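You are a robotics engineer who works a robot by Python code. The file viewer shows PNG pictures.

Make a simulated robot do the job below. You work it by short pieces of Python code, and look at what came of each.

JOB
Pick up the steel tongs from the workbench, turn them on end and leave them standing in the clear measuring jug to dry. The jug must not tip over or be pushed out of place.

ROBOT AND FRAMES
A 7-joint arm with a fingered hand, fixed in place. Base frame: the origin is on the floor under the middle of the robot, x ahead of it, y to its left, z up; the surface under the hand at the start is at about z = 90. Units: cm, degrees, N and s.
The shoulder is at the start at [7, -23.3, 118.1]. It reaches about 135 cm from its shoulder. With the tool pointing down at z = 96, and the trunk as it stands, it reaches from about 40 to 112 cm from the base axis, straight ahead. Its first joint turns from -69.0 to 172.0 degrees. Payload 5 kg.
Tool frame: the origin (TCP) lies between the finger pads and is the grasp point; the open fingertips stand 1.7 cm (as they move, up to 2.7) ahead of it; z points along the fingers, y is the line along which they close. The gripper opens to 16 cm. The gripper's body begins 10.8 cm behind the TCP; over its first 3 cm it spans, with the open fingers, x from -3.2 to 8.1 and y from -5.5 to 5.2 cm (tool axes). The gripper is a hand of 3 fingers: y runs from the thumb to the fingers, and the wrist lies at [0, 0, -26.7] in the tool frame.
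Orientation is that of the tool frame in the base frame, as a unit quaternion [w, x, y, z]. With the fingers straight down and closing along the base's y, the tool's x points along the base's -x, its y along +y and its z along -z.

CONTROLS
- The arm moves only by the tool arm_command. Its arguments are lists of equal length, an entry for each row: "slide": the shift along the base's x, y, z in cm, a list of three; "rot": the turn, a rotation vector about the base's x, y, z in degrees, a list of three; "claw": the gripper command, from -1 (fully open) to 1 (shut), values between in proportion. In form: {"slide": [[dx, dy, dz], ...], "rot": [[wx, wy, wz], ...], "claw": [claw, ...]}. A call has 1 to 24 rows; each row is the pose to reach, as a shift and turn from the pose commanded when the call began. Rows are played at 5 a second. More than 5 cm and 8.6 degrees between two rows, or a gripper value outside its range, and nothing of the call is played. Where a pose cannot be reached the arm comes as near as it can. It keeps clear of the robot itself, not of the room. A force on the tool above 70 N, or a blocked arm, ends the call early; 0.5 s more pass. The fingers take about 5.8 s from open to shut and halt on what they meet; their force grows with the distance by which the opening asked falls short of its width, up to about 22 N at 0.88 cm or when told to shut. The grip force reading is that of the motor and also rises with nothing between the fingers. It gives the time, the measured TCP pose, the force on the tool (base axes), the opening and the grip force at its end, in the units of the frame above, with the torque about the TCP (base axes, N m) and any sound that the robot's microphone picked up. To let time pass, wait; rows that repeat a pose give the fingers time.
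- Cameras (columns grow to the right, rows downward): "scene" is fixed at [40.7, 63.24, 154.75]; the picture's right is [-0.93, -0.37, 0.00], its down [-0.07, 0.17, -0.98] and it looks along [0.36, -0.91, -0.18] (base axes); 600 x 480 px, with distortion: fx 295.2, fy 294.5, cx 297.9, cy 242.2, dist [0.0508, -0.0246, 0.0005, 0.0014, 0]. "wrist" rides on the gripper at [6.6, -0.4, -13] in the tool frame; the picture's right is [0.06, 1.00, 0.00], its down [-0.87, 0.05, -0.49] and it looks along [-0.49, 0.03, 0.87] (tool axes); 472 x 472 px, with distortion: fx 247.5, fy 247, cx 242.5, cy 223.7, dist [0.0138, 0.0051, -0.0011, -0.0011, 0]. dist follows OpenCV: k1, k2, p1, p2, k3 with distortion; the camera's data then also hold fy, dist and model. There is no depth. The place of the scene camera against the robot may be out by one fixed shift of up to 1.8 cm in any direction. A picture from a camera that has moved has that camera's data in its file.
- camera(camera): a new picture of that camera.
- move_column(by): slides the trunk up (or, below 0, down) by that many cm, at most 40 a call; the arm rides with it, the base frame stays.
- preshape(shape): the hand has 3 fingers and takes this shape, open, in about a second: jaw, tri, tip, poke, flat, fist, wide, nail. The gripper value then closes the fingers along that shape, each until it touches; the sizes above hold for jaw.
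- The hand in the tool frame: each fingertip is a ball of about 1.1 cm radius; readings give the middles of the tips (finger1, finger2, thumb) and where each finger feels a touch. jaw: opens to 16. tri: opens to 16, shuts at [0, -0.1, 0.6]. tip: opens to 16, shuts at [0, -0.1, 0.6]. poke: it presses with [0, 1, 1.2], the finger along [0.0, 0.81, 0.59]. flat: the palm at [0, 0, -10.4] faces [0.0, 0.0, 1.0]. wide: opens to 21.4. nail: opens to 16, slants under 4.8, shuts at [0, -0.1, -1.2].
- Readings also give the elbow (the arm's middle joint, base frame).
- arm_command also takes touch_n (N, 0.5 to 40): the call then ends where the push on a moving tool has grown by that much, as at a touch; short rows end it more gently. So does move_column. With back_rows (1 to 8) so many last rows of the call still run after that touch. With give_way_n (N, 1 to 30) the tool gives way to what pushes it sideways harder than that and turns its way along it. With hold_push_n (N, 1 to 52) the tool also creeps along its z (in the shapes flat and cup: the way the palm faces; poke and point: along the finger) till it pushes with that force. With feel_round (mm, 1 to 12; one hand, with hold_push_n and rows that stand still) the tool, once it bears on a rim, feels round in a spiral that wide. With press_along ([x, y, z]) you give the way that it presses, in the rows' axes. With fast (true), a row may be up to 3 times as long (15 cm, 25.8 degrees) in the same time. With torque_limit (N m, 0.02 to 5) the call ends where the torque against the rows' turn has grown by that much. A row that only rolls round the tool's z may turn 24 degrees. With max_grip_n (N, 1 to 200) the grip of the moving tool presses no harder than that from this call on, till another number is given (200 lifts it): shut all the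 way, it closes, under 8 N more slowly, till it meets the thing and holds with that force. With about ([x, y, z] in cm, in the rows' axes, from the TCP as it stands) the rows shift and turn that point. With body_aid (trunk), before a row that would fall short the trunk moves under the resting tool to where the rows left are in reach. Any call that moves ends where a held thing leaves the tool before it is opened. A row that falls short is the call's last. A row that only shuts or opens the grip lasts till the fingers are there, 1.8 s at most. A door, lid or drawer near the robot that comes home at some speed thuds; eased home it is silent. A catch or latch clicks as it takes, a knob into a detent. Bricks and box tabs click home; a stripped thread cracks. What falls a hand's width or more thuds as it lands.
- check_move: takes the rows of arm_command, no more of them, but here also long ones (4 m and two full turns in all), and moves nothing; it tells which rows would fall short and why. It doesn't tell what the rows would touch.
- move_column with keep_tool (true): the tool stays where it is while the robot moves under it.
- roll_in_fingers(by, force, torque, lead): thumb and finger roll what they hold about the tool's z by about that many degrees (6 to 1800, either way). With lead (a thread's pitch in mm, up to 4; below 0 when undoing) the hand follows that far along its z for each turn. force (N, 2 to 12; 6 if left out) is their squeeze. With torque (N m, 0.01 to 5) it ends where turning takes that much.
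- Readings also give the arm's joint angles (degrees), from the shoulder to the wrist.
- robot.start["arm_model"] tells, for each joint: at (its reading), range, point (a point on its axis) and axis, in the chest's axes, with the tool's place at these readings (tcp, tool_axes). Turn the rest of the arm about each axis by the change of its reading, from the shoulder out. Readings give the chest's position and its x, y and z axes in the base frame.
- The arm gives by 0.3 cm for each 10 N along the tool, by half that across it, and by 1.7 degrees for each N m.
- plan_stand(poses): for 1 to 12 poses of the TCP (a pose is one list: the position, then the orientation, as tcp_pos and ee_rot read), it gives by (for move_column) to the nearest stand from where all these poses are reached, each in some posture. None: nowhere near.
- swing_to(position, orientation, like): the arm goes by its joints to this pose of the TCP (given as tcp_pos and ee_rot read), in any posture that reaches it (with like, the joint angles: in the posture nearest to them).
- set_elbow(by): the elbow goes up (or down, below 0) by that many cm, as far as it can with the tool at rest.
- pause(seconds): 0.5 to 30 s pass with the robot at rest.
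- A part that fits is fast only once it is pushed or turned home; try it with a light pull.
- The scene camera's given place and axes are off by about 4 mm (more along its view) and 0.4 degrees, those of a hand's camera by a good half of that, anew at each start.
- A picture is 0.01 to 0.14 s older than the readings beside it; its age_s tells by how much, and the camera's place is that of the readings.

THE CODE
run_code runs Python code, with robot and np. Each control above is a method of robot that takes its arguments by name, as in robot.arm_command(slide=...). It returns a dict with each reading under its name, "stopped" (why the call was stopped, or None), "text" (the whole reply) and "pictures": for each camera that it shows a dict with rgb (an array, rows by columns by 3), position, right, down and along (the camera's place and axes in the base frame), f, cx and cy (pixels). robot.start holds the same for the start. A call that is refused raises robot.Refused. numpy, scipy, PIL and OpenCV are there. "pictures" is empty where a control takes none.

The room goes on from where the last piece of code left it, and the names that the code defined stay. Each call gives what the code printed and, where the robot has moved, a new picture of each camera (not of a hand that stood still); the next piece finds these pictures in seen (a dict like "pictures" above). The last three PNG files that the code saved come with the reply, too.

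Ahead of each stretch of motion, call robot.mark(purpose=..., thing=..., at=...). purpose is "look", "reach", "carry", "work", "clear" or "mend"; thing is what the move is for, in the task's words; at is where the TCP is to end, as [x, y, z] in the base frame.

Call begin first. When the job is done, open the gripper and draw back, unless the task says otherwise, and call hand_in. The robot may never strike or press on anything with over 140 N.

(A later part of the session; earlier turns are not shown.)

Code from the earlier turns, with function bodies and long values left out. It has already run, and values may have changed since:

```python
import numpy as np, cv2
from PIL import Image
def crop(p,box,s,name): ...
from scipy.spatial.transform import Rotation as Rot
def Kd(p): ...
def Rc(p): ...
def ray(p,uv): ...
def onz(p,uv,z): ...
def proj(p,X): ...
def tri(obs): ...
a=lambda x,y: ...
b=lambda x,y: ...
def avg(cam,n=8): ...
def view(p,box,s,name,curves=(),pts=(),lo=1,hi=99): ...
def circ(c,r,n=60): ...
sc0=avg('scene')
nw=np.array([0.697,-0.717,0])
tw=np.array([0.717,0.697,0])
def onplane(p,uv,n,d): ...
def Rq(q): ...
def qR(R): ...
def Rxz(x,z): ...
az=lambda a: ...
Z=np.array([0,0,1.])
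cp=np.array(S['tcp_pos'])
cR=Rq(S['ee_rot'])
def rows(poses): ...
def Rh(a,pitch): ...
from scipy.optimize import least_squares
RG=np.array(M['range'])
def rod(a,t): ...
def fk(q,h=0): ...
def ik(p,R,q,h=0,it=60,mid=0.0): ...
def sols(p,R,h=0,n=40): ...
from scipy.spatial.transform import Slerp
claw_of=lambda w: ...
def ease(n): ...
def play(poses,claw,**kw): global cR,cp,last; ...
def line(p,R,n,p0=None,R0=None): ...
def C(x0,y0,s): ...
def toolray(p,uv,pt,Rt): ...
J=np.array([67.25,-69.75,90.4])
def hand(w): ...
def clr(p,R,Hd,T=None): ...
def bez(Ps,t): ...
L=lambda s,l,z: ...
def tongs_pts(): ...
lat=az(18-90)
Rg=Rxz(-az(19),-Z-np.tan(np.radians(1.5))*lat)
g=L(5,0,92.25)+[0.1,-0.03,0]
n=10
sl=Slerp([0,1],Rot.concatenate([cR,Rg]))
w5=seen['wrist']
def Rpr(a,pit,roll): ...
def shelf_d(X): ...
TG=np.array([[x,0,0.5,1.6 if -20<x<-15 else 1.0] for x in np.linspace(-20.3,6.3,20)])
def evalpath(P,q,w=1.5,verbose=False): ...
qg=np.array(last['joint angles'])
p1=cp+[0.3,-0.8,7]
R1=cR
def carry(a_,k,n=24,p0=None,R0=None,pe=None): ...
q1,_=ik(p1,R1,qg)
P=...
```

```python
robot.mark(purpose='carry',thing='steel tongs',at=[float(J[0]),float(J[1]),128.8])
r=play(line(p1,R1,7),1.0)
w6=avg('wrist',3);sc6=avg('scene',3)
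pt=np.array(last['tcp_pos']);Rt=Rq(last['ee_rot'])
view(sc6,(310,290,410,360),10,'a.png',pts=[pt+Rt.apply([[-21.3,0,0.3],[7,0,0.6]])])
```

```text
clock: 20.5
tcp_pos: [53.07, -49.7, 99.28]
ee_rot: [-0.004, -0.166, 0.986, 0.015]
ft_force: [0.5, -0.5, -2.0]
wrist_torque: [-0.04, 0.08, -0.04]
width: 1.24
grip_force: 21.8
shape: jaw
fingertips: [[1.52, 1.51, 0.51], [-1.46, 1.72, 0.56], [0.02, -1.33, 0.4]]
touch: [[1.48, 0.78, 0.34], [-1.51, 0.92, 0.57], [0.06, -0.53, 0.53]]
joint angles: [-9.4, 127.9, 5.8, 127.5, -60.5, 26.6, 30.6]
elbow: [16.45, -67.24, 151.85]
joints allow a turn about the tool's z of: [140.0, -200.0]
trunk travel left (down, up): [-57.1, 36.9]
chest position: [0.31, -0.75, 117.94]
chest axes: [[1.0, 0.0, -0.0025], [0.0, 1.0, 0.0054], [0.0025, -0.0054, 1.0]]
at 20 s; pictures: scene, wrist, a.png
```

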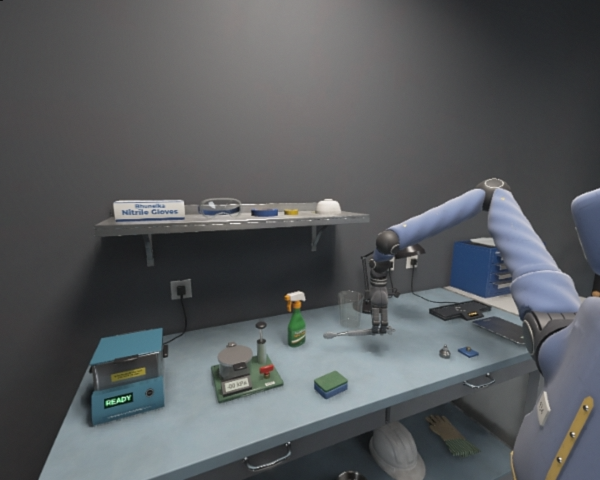

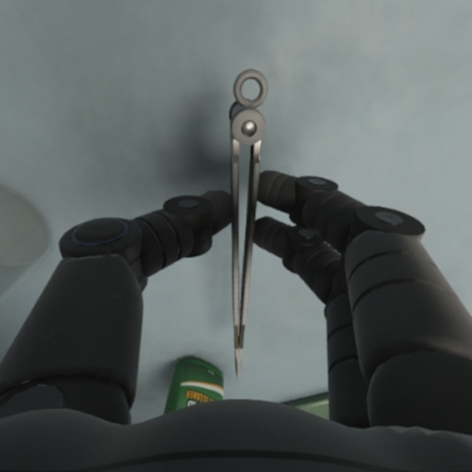

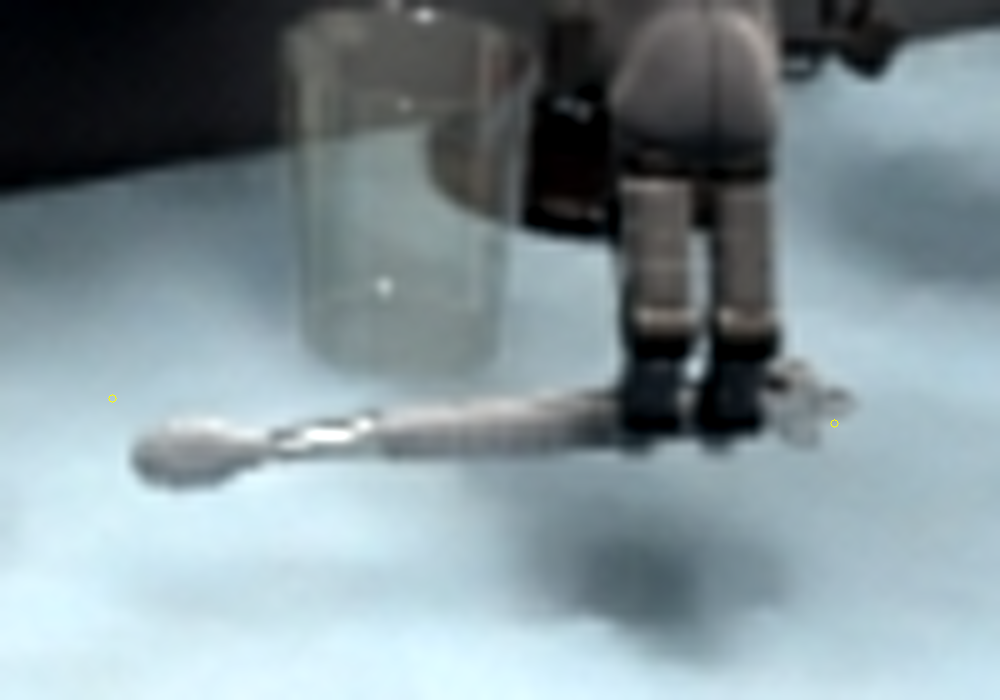

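```python
w7=avg('wrist',3)
ims=[cv2.resize(w['rgb'][55:410,205:285],None,fx=3,fy=3,interpolation=cv2.INTER_CUBIC) for w in (w5,w6,w7)]
Image.fromarray(np.hstack(ims)).save('a.png')
def tip_in_tool(w,uv,r,Ln=21.5):
    o,v=toolray(w,uv,np.array(r['tcp_pos']),Rq(r['ee_rot']));c=np.array([0,0.1,0.5]);bq=(o-c)@v
    return o+v*(-bq+np.sqrt(bq*bq-((o-c)@(o-c)-Ln**2)))
tipT=tip_in_tool(w7,(238,379),last);print(tipT)
def mkTG(tipT):
    c=np.array([0,0.1,0.5]);u=(tipT-c)/np.linalg.norm(tipT-c)
    return np.array([[*(c+u*x),1.6 if 15.5<x<20 else 1.0] for x in np.linspace(-6.3,20.5,20)])
TG=mkTG(tipT)
a_=-15
pe=np.array([J[0],J[1],107.8])-Rh(a_,0).apply(tipT)
P=carry(a_,-0.3,24,cp,cR,pe);o,q=evalpath(P,np.array(last['joint angles']),verbose=True)
print(robot.check_move(**rows(P),claw=[1]*24)['text'])
print([round(np.degrees((b[1]*a[1].inv()).magnitude()),1) for a,b in zip([(cp,cR)]+P[:-1],P)])
```

```text
[-21.43   0.94   1.98]
[ 53.38 -50.09  99.85] tip [ 72.9  -41.8   99.75] [ -9. 128.   5. 127. -60.  26.  26.] [14.5 12.8  9.1  6.6  6.5]
[ 53.62 -50.55 100.66] tip [ 72.31 -40.56 101.01] [ -7. 127.   4. 127. -60.  25.  20.] [14.2 12.7  8.7  7.4  7.7]
[ 53.9  -51.12 101.67] tip [ 71.42 -39.2  102.46] [ -5. 127.   3. 127. -60.  24.  14.] [13.8 12.7  8.3  8.6  9.1]
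[ 54.24 -51.78 102.88] tip [ 70.17 -37.83 104.02] [ -3. 127.   2. 128. -60.  22.   7.] [13.5 12.7  8.3 10.2 10.6]
[ 54.62 -52.52 104.29] tip [ 68.56 -36.59 105.59] [  0. 127.   1. 128. -60.  21.  -1.] [13.2 12.9  8.7 11.9 11.9]
[ 55.05 -53.34 105.88] tip [ 66.61 -35.61 107.05] [  3. 127.  -0. 129. -59.  19. -10.] [13.1 13.2  9.2 13.7 13.4]
[ 55.52 -54.23 107.63] tip [ 64.42 -34.99 108.29] [  7. 127.  -2. 129. -59.  17. -19.] [13.1 13.6  9.1 15.6 14.8]
[ 56.03 -55.17 109.52] tip [ 62.11 -34.86 109.23] [ 10. 127.  -3. 130. -59.  15. -28.] [13.3 14.2  8.2 17.4 15.8]
[ 56.58 -56.16 111.5 ] tip [ 59.83 -35.28 109.81] [ 14. 127.  -5. 130. -58.  12. -37.] [13.6 14.9  8.3 19.  16.5]
[ 57.16 -57.19 113.54] tip [ 57.77 -36.29 110.02] [ 18. 126.  -7. 131. -57.   9. -47.] [12.6 15.6  9.4 20.2 16.9]
[ 57.78 -58.23 115.59] tip [ 56.09 -37.88 109.89] [ 22. 126.  -9. 131. -56.   5. -57.] [10.6 16.4 10.4 21.1 17. ]
[ 58.42 -59.28 117.62] tip [ 54.9  -40.02 109.49] [ 26. 125. -11. 132. -55.   1. -66.] [ 8.8 17.2 11.5 21.8 16.9]
[ 59.09 -60.33 119.56] tip [ 54.31 -42.62 108.92] [ 30. 124. -14. 132. -53.  -3. -76.] [ 7.4 17.9 12.5 22.2 16.5]
[ 59.78 -61.36 121.38] tip [ 54.32 -45.59 108.29] [ 34. 123. -17. 133. -51.  -7. -86.] [ 6.4 18.6 12.9 22.3 16.1]
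[ 60.47 -62.35 123.04] tip [ 54.91 -48.8  107.71] [ 38. 122. -21. 133. -48. -12. -96.] [ 5.9 19.  11.8 22.4 15.8]
[ 61.17 -63.3  124.51] tip [ 56.   -52.14 107.24] [  42.  121.  -25.  134.  -44.  -17. -106.] [ 5.7 19.3  9.2 22.4 15.6]
[ 61.85 -64.2  125.78] tip [ 57.47 -55.47 106.96] [  46.  120.  -30.  134.  -40.  -21. -116.] [ 5.7 19.5  6.4 22.5 15.5]
[ 62.53 -65.04 126.82] tip [ 59.19 -58.7  106.86] [  50.  119.  -35.  134.  -34.  -26. -127.] [ 5.6 19.5  3.5 22.7 15.7]
[ 63.17 -65.8  127.65] tip [ 61.04 -61.73 106.95] [  54.  118.  -41.  134.  -27.  -30. -137.] [ 4.5 19.6  1.3 23.  16. ]
[ 63.78 -66.49 128.27] tip [ 62.88 -64.49 107.18] [  56.  117.  -47.  134.  -18.  -33. -148.] [ 3.8 19.7  2.4 23.6 16.4]
[ 64.34 -67.09 128.71] tip [ 64.62 -66.92 107.5 ] [  58.  117.  -52.  133.  -10.  -35. -159.] [ 3.3 19.8  4.3 24.3 16.9]
[ 64.83 -67.6  128.99] tip [ 65.31 -67.73 107.79] [  58.  116.  -52.  133.   -8.  -35. -161.] [ 3.  19.3  5.  24.5 17.3]
[ 65.25 -68.02 129.15] tip [ 65.73 -68.15 107.95] [  58.  116.  -52.  132.   -8.  -34. -161.] [ 2.9 18.8  5.5 24.6 17.4]
[ 65.58 -68.33 129.23] tip [ 66.06 -68.46 108.03] [  57.  116.  -51.  131.   -8.  -34. -161.] [ 2.8 18.5  5.9 24.7 17.5]
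every row is in reach
fingertips at the last pose, as now bent (base frame): [[65.5, -69.9, 130.9], [65.6, -70.0, 127.9], [66.2, -67.0, 129.4]]
[np.float64(4.2), np.float64(5.4), np.float64(6.5), np.float64(7.4), np.float64(8.1), np.float64(8.8), np.float64(9.3), np.float64(9.6), np.float64(9.9), np.float64(10.0), np.float64(10.1), np.float64(10.0), np.float64(9.8), np.float64(9.6), np.float64(9.3), np.float64(8.9), np.float64(8.4), np.float64(7.9), np.float64(7.3), np.float64(6.7), np.float64(5.9), np.float64(1.0), np.float64(0.0), np.float64(0.0)]
at 20 s; pictures: scene, wrist, a.png
```

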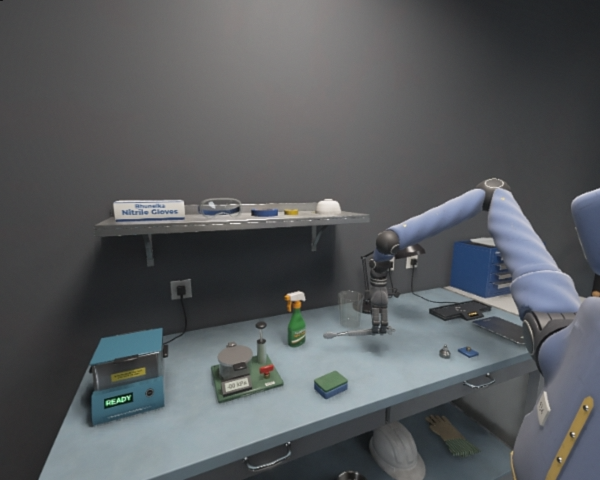

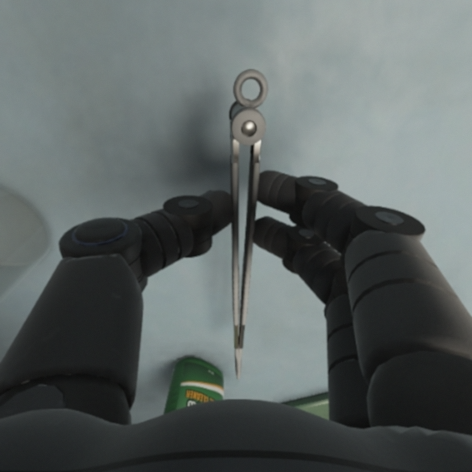

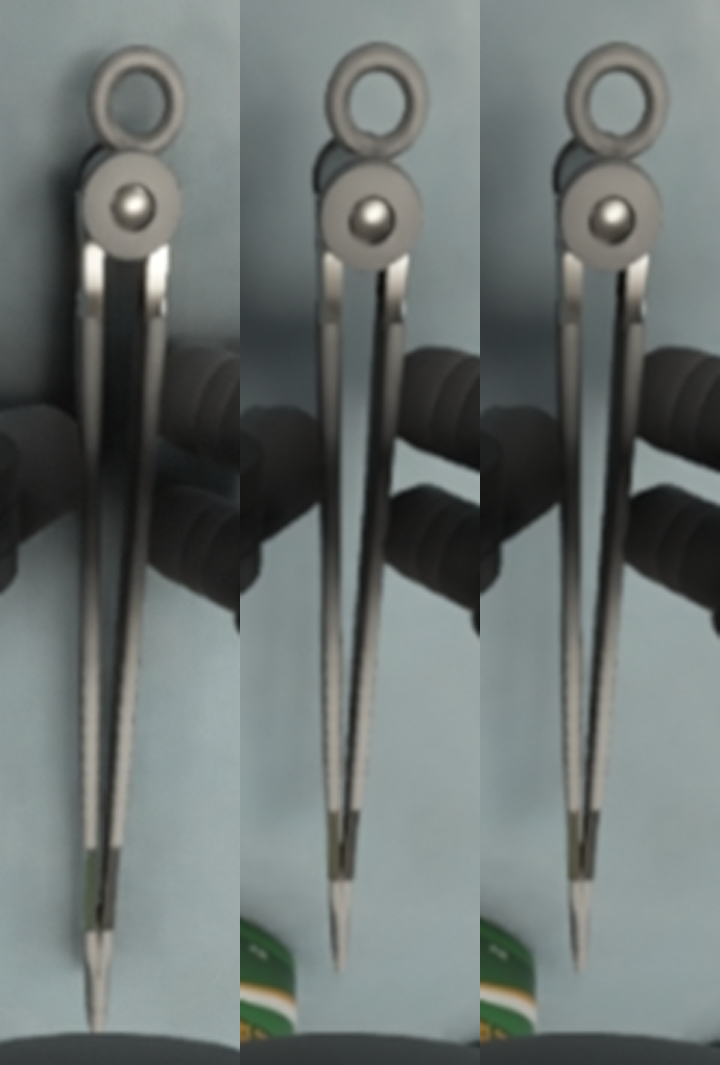

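```python
R0=cR;p0=cp.copy()
roll0=(Rh(a_,89.999).inv()*R0).as_rotvec(degrees=True)[2];res=(Rpr(a_,89.999,roll0).inv()*R0).as_rotvec()
def ori(u):
    fa=u-0.3*u*(1-u);fb=u+0.3*u*(1-u);return Rpr(a_,89.999*(1-fa),roll0*(1-fb))*Rot.from_rotvec(res*(1-u))
v=np.r_[0.25,0.55,0.8,np.ones(18),0.8,0.55,0.25];ts=np.cumsum(v)/v.sum()
pm=np.array([60.8,-63.3,128.3])
P=[(bez([p0,p0+[2.5,-5,9],pm+[-2.5,3.5,-6],pm],t),ori(0.83*t)) for t in ts]
o,q=evalpath(P,np.array(last['joint angles']));print(o[:,:2].max(0),o[:,2:].min(0),q.round(),pm+P[-1][1].apply(tipT))
st=max(np.degrees((b[1]*a[1].inv()).magnitude()) for a,b in zip([(cp,cR)]+P[:-1],P));ck=robot.check_move(**rows(P),claw=[1]*24)['text'];print(st,ck)
if st<8.5 and ck.startswith('every') and o[:,3:].min()>3.5:
    r=play(P,1.0)
```

```text
[0.   7.57] [ 9.3   4.36 12.49  8.08  6.34  6.04] [  48.  120.  -28.  135.  -43.  -21. -116.] [ 57.63 -56.28 108.18]
7.635615912202092 every row is in reach
fingertips at the last pose, as now bent (base frame): [[60.9, -65.3, 129.2], [60.3, -64.3, 126.4], [61.5, -62.1, 128.8]]
clock: 25.6
tcp_pos: [60.6, -63.32, 128.53]
ee_rot: [-0.017, 0.78, -0.238, 0.579]
ft_force: [0.7, 0.4, -1.0]
wrist_torque: [-0.02, 0.01, -0.02]
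width: 1.24
grip_force: 22.0
shape: jaw
fingertips: [[1.52, 1.51, 0.51], [-1.46, 1.72, 0.56], [0.02, -1.33, 0.4]]
touch: [[1.54, 0.82, 0.38], [-1.47, 0.89, 0.52], [0.15, -0.62, 0.54]]
joint angles: [44.8, 123.5, -26.2, 135.5, -39.4, -20.3, -114.1]
elbow: [-11.36, -71.34, 141.5]
joints allow a turn about the tool's z of: [290.0, -60.0]
trunk travel left (down, up): [-57.1, 36.9]
chest position: [0.08, -0.8, 118.06]
chest axes: [[1.0, 0.0, -0.0008], [0.0, 1.0, 0.0059], [0.0008, -0.0059, 1.0]]
at 26 s; pictures: scene, wrist
```

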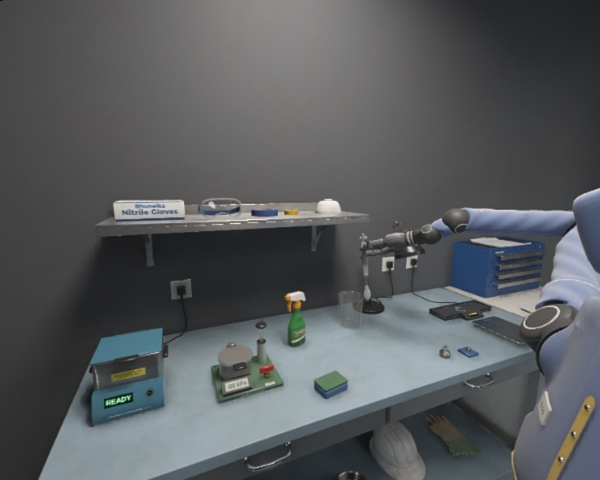

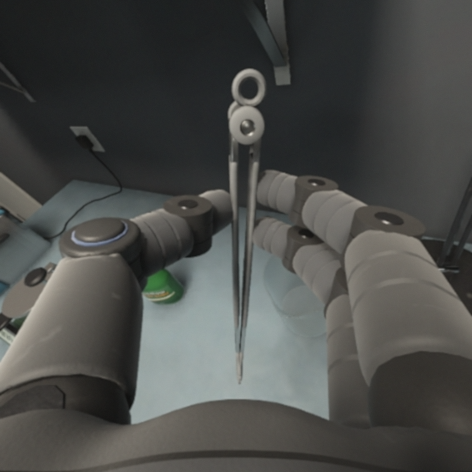

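```python
w8=avg('wrist',5);sc8=avg('scene',5)
pt=np.array(last['tcp_pos']);Rt=Rq(last['ee_rot'])
tipT=tip_in_tool(w8,(239.5,384),last);print(tipT,pt+Rt.apply(tipT))
ringT=np.array([0,.1,.5])-(tipT-[0,.1,.5])/21.5*7.1;print(pt+Rt.apply(ringT))
print('bracket',tri([(sc0,(313.7,250.5)),(w8,(283.5,84.5))]))
cs=[circ([67.3,-69.75,90.4],4.75),circ([67.15,-69.75,105],5.8)]
view(sc8,(320,200,430,335),8,'a.png',cs,pts=[pt+Rt.apply([tipT,ringT])])
view(w8,(200,220,370,410),6,'b.png',cs,pts=[pt+Rt.apply([tipT])])
```

```text
[-21.45   1.03   1.59] [ 57.04 -56.24 108.5 ]
[ 62.33 -65.94 134.88]
bracket (array([ 88.65, -79.16, 122.53]), [0.27, 0.27])
at 26 s; pictures: a.png, b.png
```

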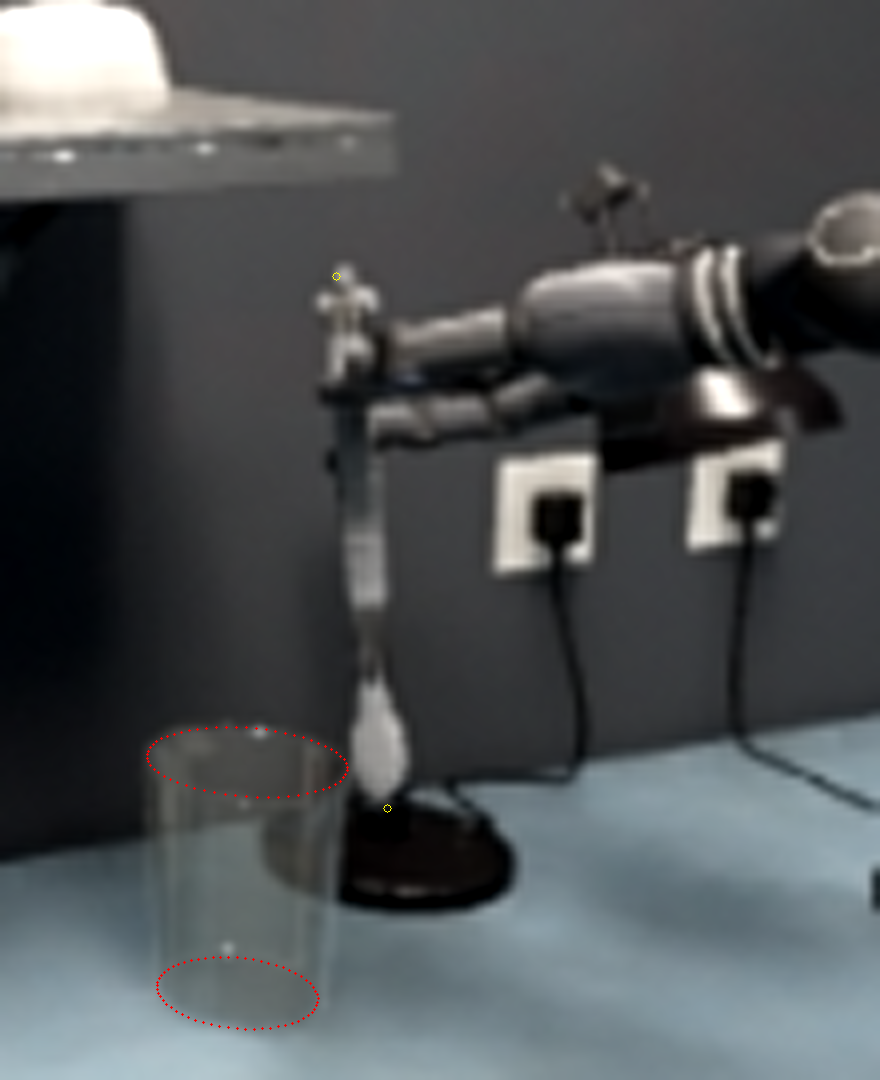

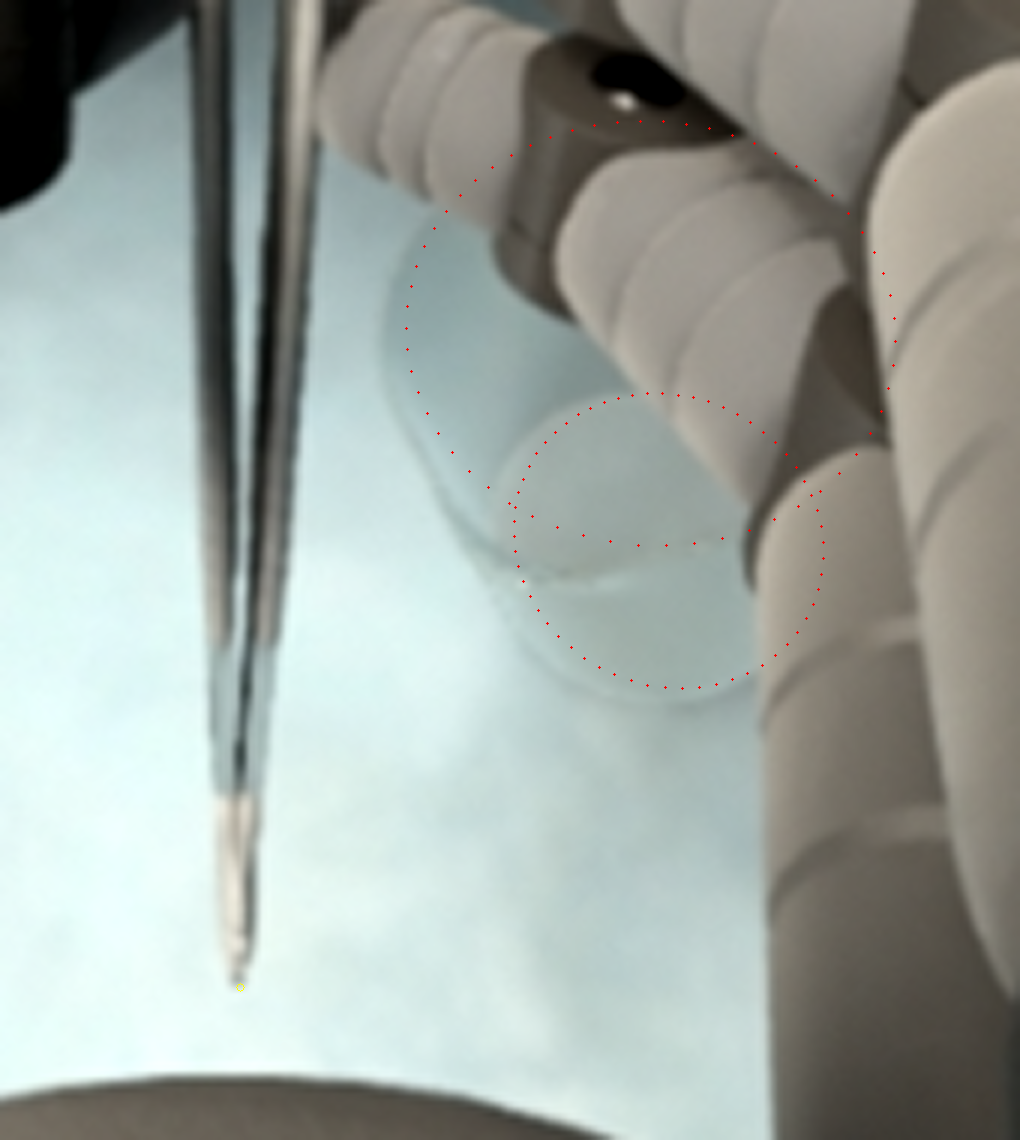

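```python
from scipy.interpolate import PchipInterpolator as PI
TG=mkTG(tipT);J=np.array([67.25,-69.62,90.4])
Rf=Rpr(-15,17.5,0);yT=Rf.apply([0,1,0])
tipF=np.array([J[0],J[1],92.6])+1.0*yT
tip0=cp+cR.apply(tipT)
u0=0.83;pit0=89.999*(1-(u0-0.3*u0*(1-u0)));ro0=roll0*(1-(u0+0.3*u0*(1-u0)));print(pit0,ro0,tip0)
K=np.array([[0,*tip0,pit0,ro0,1-u0],[0.28,62.3,-64.2,108.1,9,ro0*0.35,0.05],[0.45,65.3,-68.6,106.9,5.5,ro0*0.08,0],[0.6,66.6,-70.2,103.3,6.5,0,0],[1,*tipF,17.5,0,0]])
f=PI(K[:,0],K[:,1:])
P=[]
for t in ts:
    k=f(min(t,1));R=Rpr(-15,k[3],k[4])*Rot.from_rotvec(res*k[5]);P.append((k[:3]-R.apply(tipT),R))
o,q=evalpath(P,np.array(last['joint angles']),verbose=True);print(o[:,:2].max(0),o[:,2:].min(0))
print(robot.check_move(**rows(P),claw=[1]*24)['text'])
pf=P[-1][0]-[0,0,2.2]
PP=P[1::2]+[(pf,Rf),(pf-Rf.apply([0,0,8]),Rf),(pf-Rf.apply([0,0,15])+[0,0,3],Rf)]
print(robot.check_move(**rows(PP),claw=[1]*len(PP))['text'])
```

```text
19.10948767 18.638501142043022 [ 57.24 -56.26 108.26]
[ 60.91 -63.4  128.41] tip [ 56.86 -55.52 109.14] [  46.  122.  -28.  135.  -38.  -21. -117.] [ 4.2 21.   8.  23.3 17.9]
[ 61.15 -63.61 128.62] tip [ 57.32 -56.27 109.1 ] [  47.  122.  -29.  135.  -38.  -22. -119.] [ 3.9 20.9  7.3 23.2 17.9]
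[ 61.51 -63.94 128.88] tip [ 57.98 -57.35 109.04] [  48.  121.  -31.  135.  -36.  -23. -122.] [ 3.6 20.6  6.4 23.2 17.9]
[ 61.96 -64.36 129.14] tip [ 58.81 -58.68 108.95] [  49.  120.  -32.  134.  -34.  -25. -126.] [ 3.2 20.3  5.3 23.2 17.9]
[ 62.43 -64.82 129.32] tip [ 59.64 -59.99 108.86] [  50.  120.  -34.  134.  -32.  -26. -131.] [ 3.  20.   4.2 23.3 17.9]
[ 62.93 -65.31 129.44] tip [ 60.46 -61.28 108.77] [  52.  119.  -36.  134.  -30.  -28. -135.] [ 2.8 19.6  3.3 23.4 17.8]
[ 63.47 -65.84 129.5 ] tip [ 61.29 -62.55 108.67] [  52.  118.  -38.  133.  -28.  -29. -138.] [ 2.6 19.1  2.9 23.6 17.8]
[ 64.04 -66.43 129.48] tip [ 62.15 -63.85 108.52] [  53.  118.  -40.  132.  -25.  -30. -142.] [ 2.6 18.6  3.  23.9 17.7]
[ 64.66 -67.11 129.27] tip [ 63.06 -65.22 108.21] [  54.  117.  -42.  132.  -22.  -30. -146.] [ 2.8 18.2  3.3 24.2 17.5]
[ 65.29 -67.76 128.89] tip [ 63.91 -66.47 107.77] [  54.  117.  -44.  131.  -20.  -31. -150.] [ 3.2 17.7  3.6 24.6 17.1]
[ 65.92 -68.3  128.39] tip [ 64.57 -67.38 107.25] [  54.  116.  -45.  130.  -18.  -31. -153.] [ 3.5 17.3  3.7 24.8 16.6]
[ 66.57 -68.75 127.52] tip [ 65.11 -68.06 106.37] [  53.  115.  -46.  130.  -16.  -31. -154.] [ 3.2 16.8  3.9 25.  15.7]
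[ 67.2  -69.15 126.25] tip [ 65.57 -68.62 105.12] [  53.  115.  -47.  129.  -15.  -32. -156.] [ 3.5 16.6  3.9 25.1 14.4]
[ 67.65 -69.41 124.94] tip [ 65.83 -68.92 103.82] [  52.  114.  -48.  129.  -14.  -32. -157.] [ 4.1 16.6  3.7 24.7 13.1]
[ 67.94 -69.55 123.74] tip [ 65.93 -69.01 102.64] [  51.  114.  -49.  129.  -13.  -32. -158.] [ 4.9 16.7  3.7 24.1 11.9]
[ 68.3  -69.71 122.52] tip [ 66.01 -69.09 101.44] [  51.  114.  -49.  128.  -12.  -32. -158.] [ 5.7 16.7  3.6 23.5 10.7]
[ 68.71 -69.87 121.27] tip [ 66.08 -69.16 100.24] [  50.  113.  -49.  128.  -12.  -32. -158.] [ 6.6 16.7  3.4 22.9  9.5]
[ 69.19 -70.03 119.99] tip [ 66.15 -69.22  99.02] [  49.  113.  -49.  127.  -13.  -32. -158.] [ 7.5 16.5  3.3 22.2  8.3]
[ 69.72 -70.21 118.67] tip [ 66.2  -69.26  97.78] [  48.  112.  -49.  127.  -13.  -32. -158.] [ 8.5 16.4  3.1 21.6  7. ]
[ 70.3  -70.39 117.32] tip [ 66.25 -69.3   96.53] [  46.  111.  -48.  126.  -15.  -31. -158.] [ 9.5 16.1  3.  21.   5.7]
[ 70.93 -70.57 115.91] tip [ 66.28 -69.32  95.25] [  45.  110.  -47.  125.  -16.  -31. -157.] [10.6 15.8  2.7 20.4  4.4]
[ 71.46 -70.72 114.74] tip [ 66.31 -69.34  94.22] [  44.  109.  -46.  124.  -18.  -31. -157.] [11.4 15.5  2.2 19.9  3.4]
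[ 71.84 -70.82 113.92] tip [ 66.32 -69.34  93.5 ] [  43.  109.  -46.  124.  -19.  -30. -156.] [12.  15.3  1.8 19.6  2.6]
[ 72.02 -70.87 113.54] tip [ 66.32 -69.34  93.17] [  43.  108.  -45.  124.  -19.  -30. -156.] [12.3 15.2  1.6 19.5  2.3]
[0.   4.16] [ 9.27  2.63 15.23  1.57 19.48  2.27]
every row is in reach
fingertips at the last pose, as now bent (base frame): [[72.3, -72.6, 115.0], [71.5, -72.5, 112.1], [72.6, -69.5, 113.6]]
every row is in reach
fingertips at the last pose, as now bent (base frame): [[58.5, -68.9, 120.3], [57.7, -68.8, 117.4], [58.8, -65.8, 118.9]]
at 26 s; pictures: scene, wrist
```

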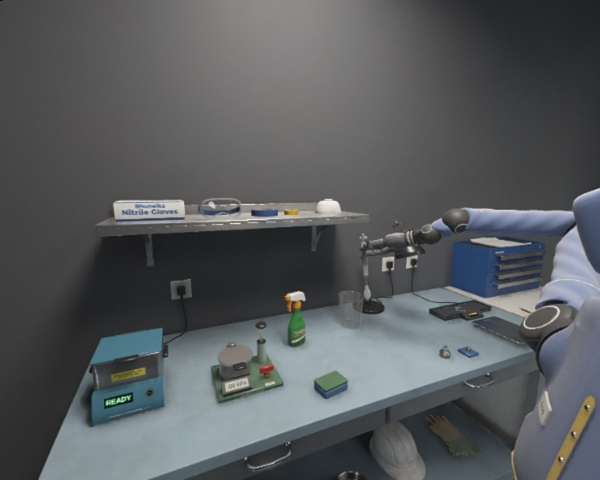

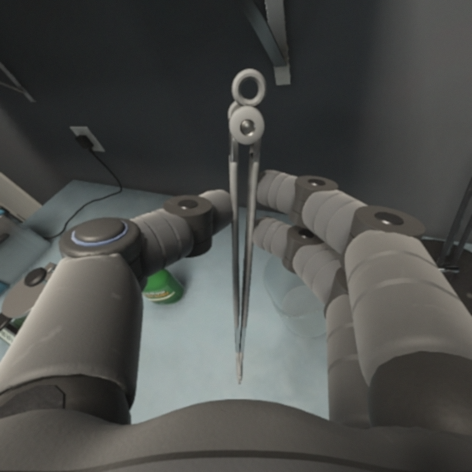

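```python
robot.mark(purpose='carry',thing='steel tongs',at=list(map(float,pf+[0,0,0.3])))
r=play(P,1.0)
w9=avg('wrist',6);sc9=avg('scene',6)
pt=np.array(last['tcp_pos']);Rt=Rq(last['ee_rot']);print(pt+Rt.apply(tipT))
view(sc9,(315,255,400,335),12,'a.png',cs,pts=[pt+Rt.apply([tipT,ringT])])
view(w9,(150,220,340,420),6,'b.png',cs,pts=[pt+Rt.apply([tipT])],lo=15)
```

```text
clock: 31.0
tcp_pos: [71.87, -70.86, 113.63]
ee_rot: [0.076, 0.8, -0.104, 0.587]
ft_force: [0.3, -0.1, -1.8]
wrist_torque: [0.01, 0.0, 0.0]
width: 1.25
grip_force: 21.9
shape: jaw
fingertips: [[1.52, 1.51, 0.51], [-1.49, 1.67, 0.46], [-0.01, -1.56, 0.35]]
touch: [[1.58, 0.86, 0.41], [-1.53, 0.87, 0.54], [0.14, -0.58, 0.46]]
joint angles: [46.3, 107.8, -46.4, 124.4, -21.7, -30.6, -156.1]
elbow: [-1.63, -77.34, 130.28]
joints allow a turn about the tool's z of: [330.0, -20.0]
trunk travel left (down, up): [-57.1, 36.9]
chest position: [0.06, -0.86, 117.88]
chest axes: [[1.0, 0.0, -0.0016], [0.0, 1.0, 0.0064], [0.0016, -0.0064, 1.0]]
[ 66.85 -70.59  92.69]
at 31 s; pictures: scene, wrist, a.png, b.png
```

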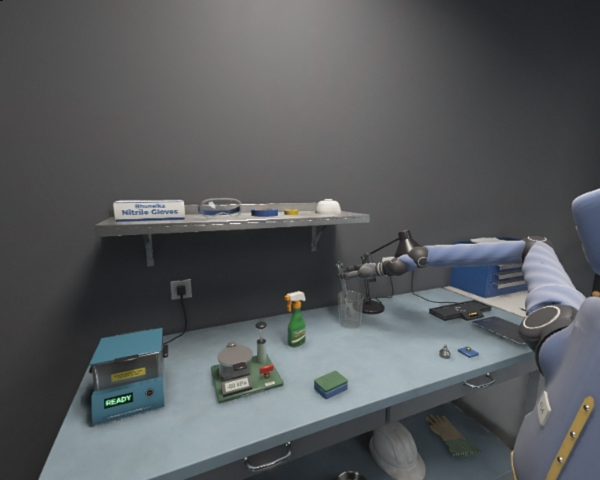

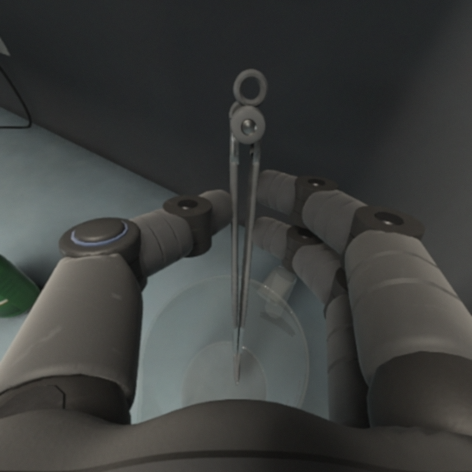

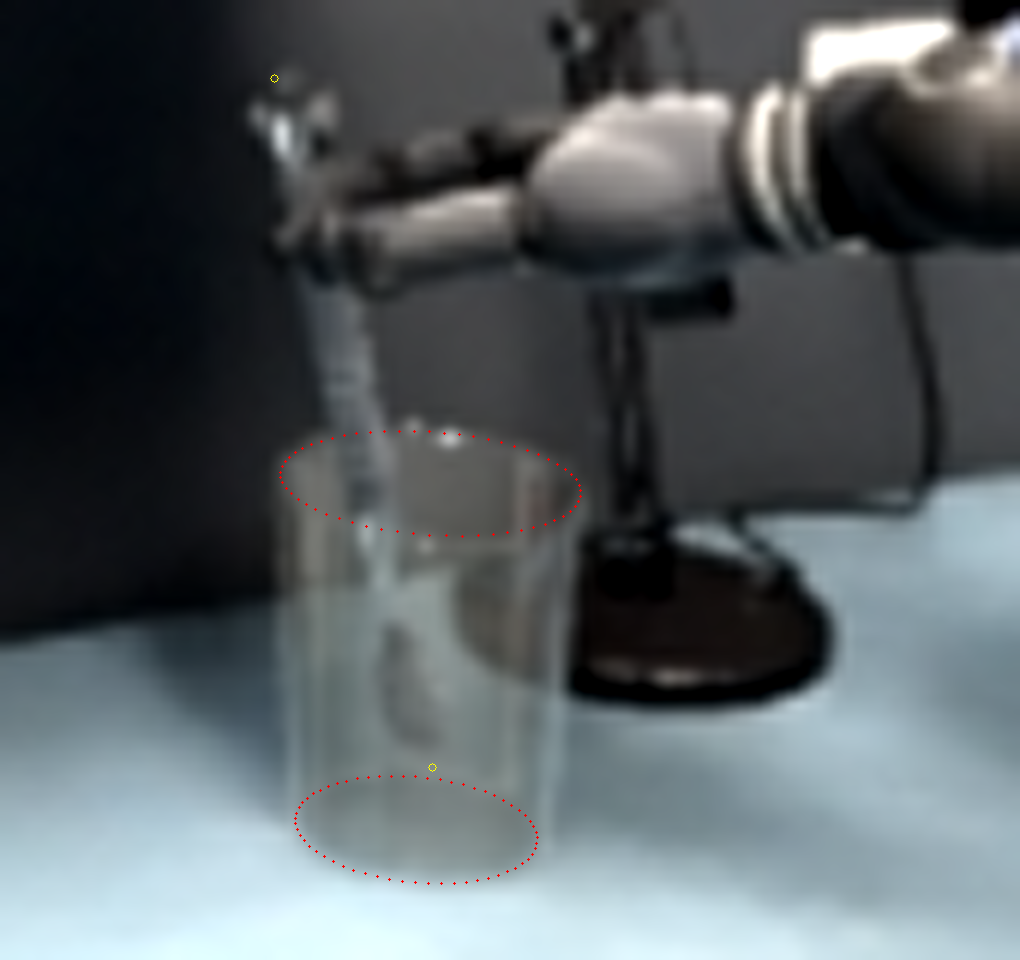

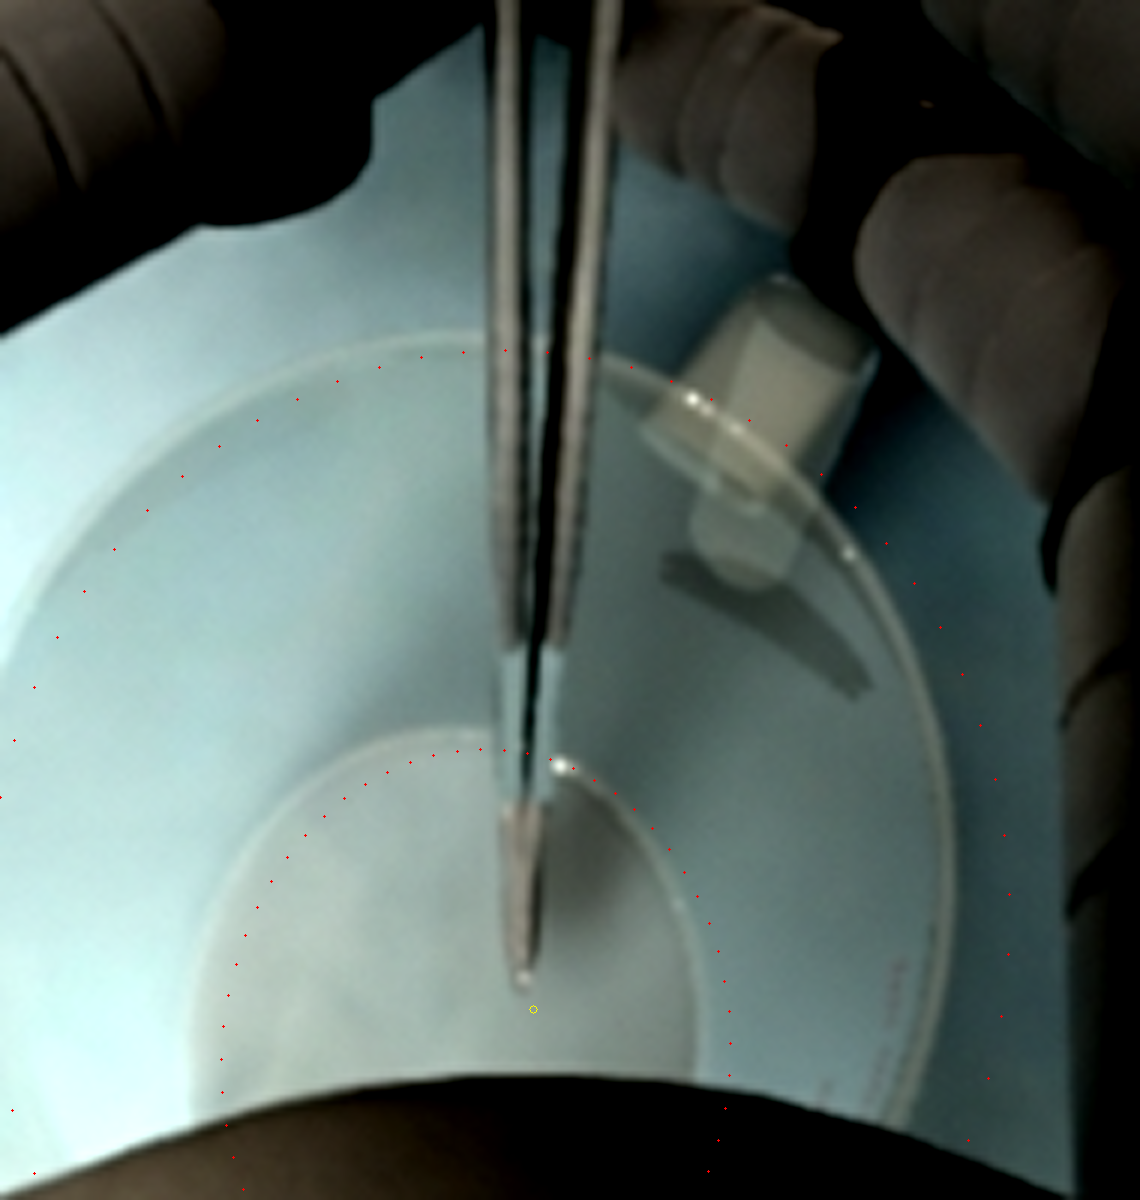

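```python
W9=C(150,220,6)
rim=[(20,612),(100,497),(200,410),(320,350),(450,333),(620,362),(700,402),(850,553),(915,680),(945,820),(945,950),(915,1080)]
base=[(192,1040),(210,920),(260,830),(350,755),(450,730),(560,765),(640,840),(680,905),(700,1030)]
def fitc(uvs,z):
    X=np.array([onz(w9,W9(*u),z) for u in uvs])[:,:2]
    s=least_squares(lambda c:np.linalg.norm(X-c[:2],axis=1)-c[2],[67,-69,5]);return s.x,np.abs(s.fun).max()
for z in(104.5,105,105.5):print(z,fitc(rim,z))
for z in(90.2,90.7):print(z,fitc(base,z))
tipT=tip_in_tool(w9,W9(524,992),last);tp=pt+Rt.apply(tipT);print(tipT,tp)
gp=pt+Rt.apply([0,0.13,0.5]);u=(gp-tp)/np.linalg.norm(gp-tp);fw=az(-15)
c=np.r_[fitc(base,90.7)[0][:2],0];cr=np.r_[fitc(rim,105)[0][:2],0]
print('lean',np.degrees(np.arcsin(u@fw)),np.degrees(np.arcsin(u@yT)),'tip rel',(tp-c)@fw,(tp-c)@yT,'grip rel',(gp-cr)@fw,(gp-cr)@yT,'at rim when down',(tp+u*14.4/u[2]-cr)@fw)
```

```text
104.5 (array([ 67.71, -69.24,   5.92]), np.float64(0.08846005460492101))
105 (array([ 67.57, -69.21,   5.77]), np.float64(0.08616953118111415))
105.5 (array([ 67.42, -69.18,   5.62]), np.float64(0.083879007447619))
90.2 (array([ 67.78, -69.21,   4.81]), np.float64(0.09369081621182129))
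90.7 (array([ 67.69, -69.19,   4.74]), np.float64(0.09229702023304753))
[-21.44   0.85   1.86] [ 67.15 -70.49  92.62]
lean 13.816976794130788 -1.9515850542567892 tip rel -0.19094994249874653 1.3923325845283103 grip rel 5.0625966956849275 0.6085361314526145 at rim when down 3.4718708092786144
at 31 s; pictures: none, as the robot has not moved
```

```python
sh=-0.55*yT+0.3*fw
dz=[0.2,0.55,0.9,1.2,1.45]+list(np.arange(1.6,2.81,0.15));fs=[0.2,0.55,0.85]+[1]*30
P=[(cp+sh*a-Z*z,cR) for z,a in zip(dz,fs)]
r=play(P,1.0,touch_n=1.5)
w10=avg('wrist',4);sc10=avg('scene',6)
pt=np.array(last['tcp_pos']);Rt=Rq(last['ee_rot']);print(last['stopped'],pt+Rt.apply(tipT))
view(sc10,(315,255,400,335),12,'a.png',cs)
view(w10,(130,220,340,420),5,'b.png',lo=15)
```

```text
clock: 33.9
tcp_pos: [72.23, -70.38, 111.71]
ee_rot: [0.076, 0.8, -0.104, 0.587]
ft_force: [0.4, 0.0, -0.1]
wrist_torque: [0.03, -0.02, -0.03]
width: 1.23
grip_force: 21.4
shape: jaw
fingertips: [[1.52, 1.51, 0.51], [-1.48, 1.55, 0.47], [-0.01, -1.56, 0.48]]
touch: [[1.47, 0.74, 0.53], [-1.51, 0.77, 0.53], [0.0, -0.59, 0.52]]
joint angles: [45.4, 106.9, -48.0, 124.7, -19.2, -32.2, -157.5]
elbow: [-1.14, -77.99, 129.51]
joints allow a turn about the tool's z of: [330.0, -10.0]
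trunk travel left (down, up): [-57.1, 36.9]
chest position: [0.06, -0.85, 117.88]
chest axes: [[1.0, 0.0, -0.0016], [0.0, 1.0, 0.0063], [0.0016, -0.0063, 1.0]]
stopped in row 12: the force on the tool changed by as much as was asked; the commanded pose now lies on the row's line, as far along as the tool got
stopped in row 12: the force on the tool changed by as much as was asked; the commanded pose now lies on the row's line, as far along as the tool got [ 67.51 -70.01  90.7 ]
at 34 s; pictures: scene, wrist, a.png, b.png
```

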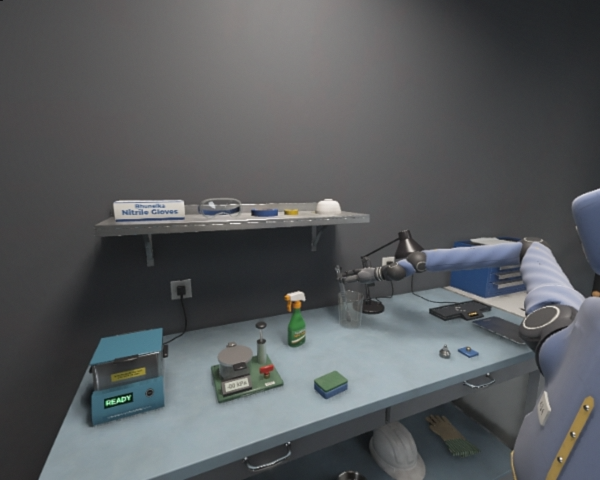

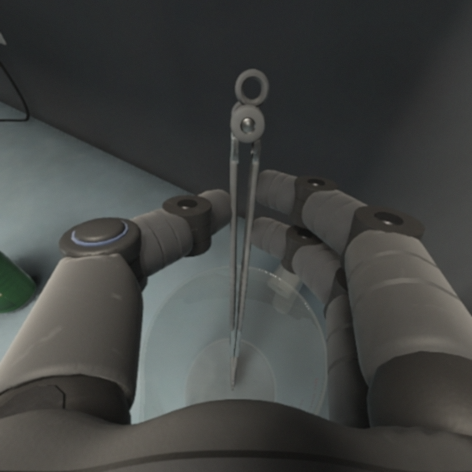

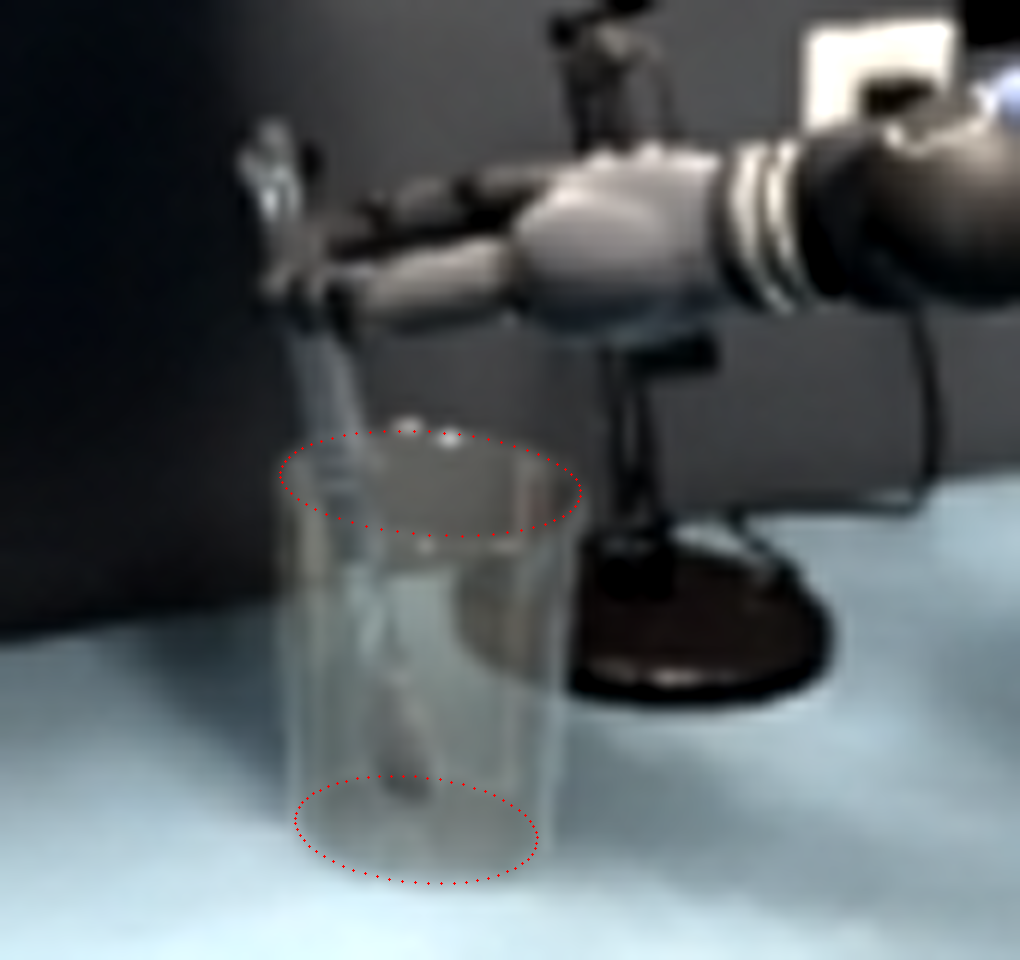

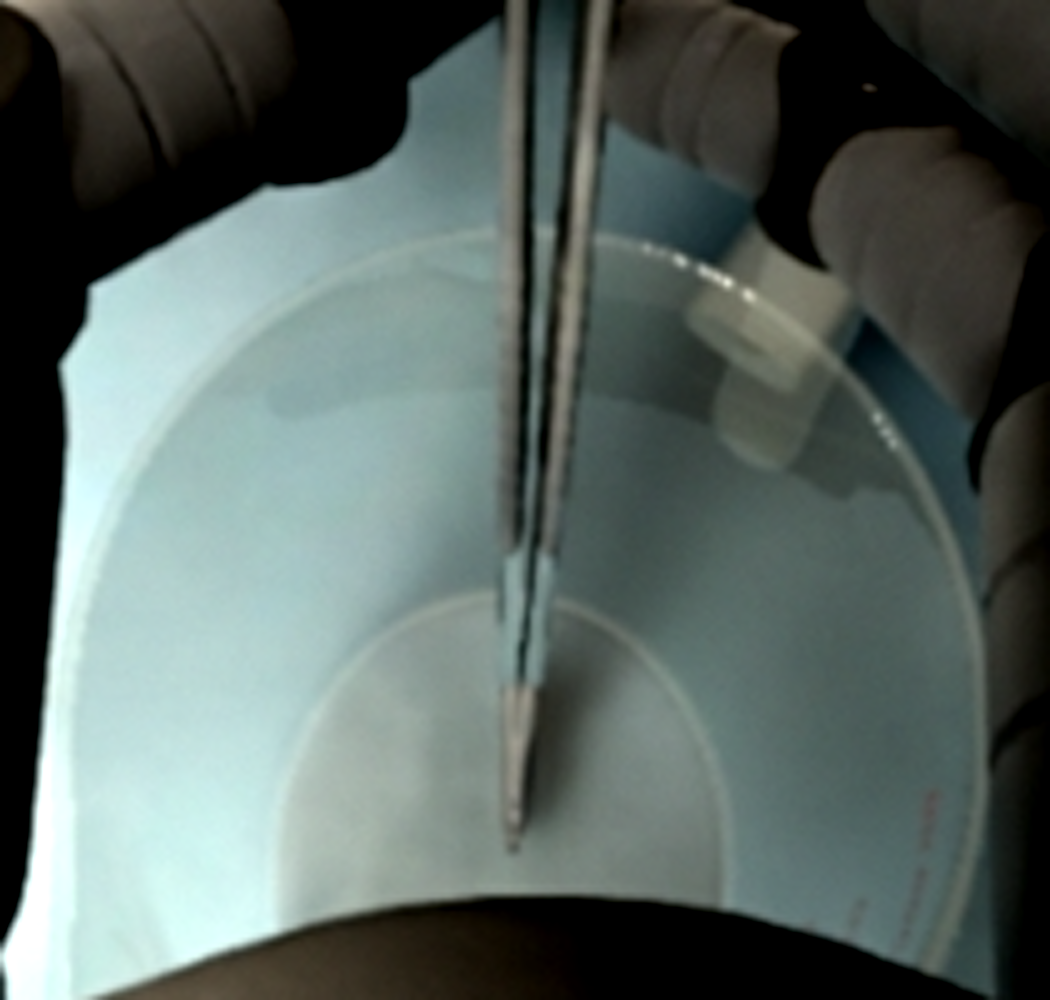

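```python
pback=cp-cR.apply([0,0,14])+[0,0,2]
robot.mark(purpose='clear',thing='steel tongs',at=list(map(float,pback)))
Ws=[1.3,1.65,2.0,2.35,2.7,3.1,4.0]
r=play([(cp,cR)]*len(Ws),[claw_of(w) for w in Ws])
w11=avg('wrist',4);sc11=avg('scene',6)
view(sc11,(315,255,400,335),12,'a.png',cs)
view(w11,(120,50,350,420),3,'b.png',lo=5)
```

```text
clock: 35.8
tcp_pos: [72.21, -70.37, 111.72]
ee_rot: [0.076, 0.8, -0.104, 0.587]
ft_force: [0.1, 0.0, -1.0]
mean force: [0.23, -0.02, 0.61]
wrist_torque: [0.02, 0.0, -0.04]
width: 3.9
grip_force: 0.0
shape: jaw
fingertips: [[1.55, 2.93, 0.64], [-1.55, 3.1, 0.49], [0.01, -3.18, 0.53]]
joint angles: [45.4, 106.9, -48.0, 124.7, -19.3, -32.2, -157.5]
elbow: [-1.14, -77.99, 129.51]
joints allow a turn about the tool's z of: [330.0, -10.0]
trunk travel left (down, up): [-57.1, 36.9]
chest position: [0.05, -0.84, 117.88]
chest axes: [[1.0, 0.0, -0.0015], [0.0, 1.0, 0.0063], [0.0015, -0.0063, 1.0]]
at 36 s; pictures: scene, wrist, a.png, b.png
```

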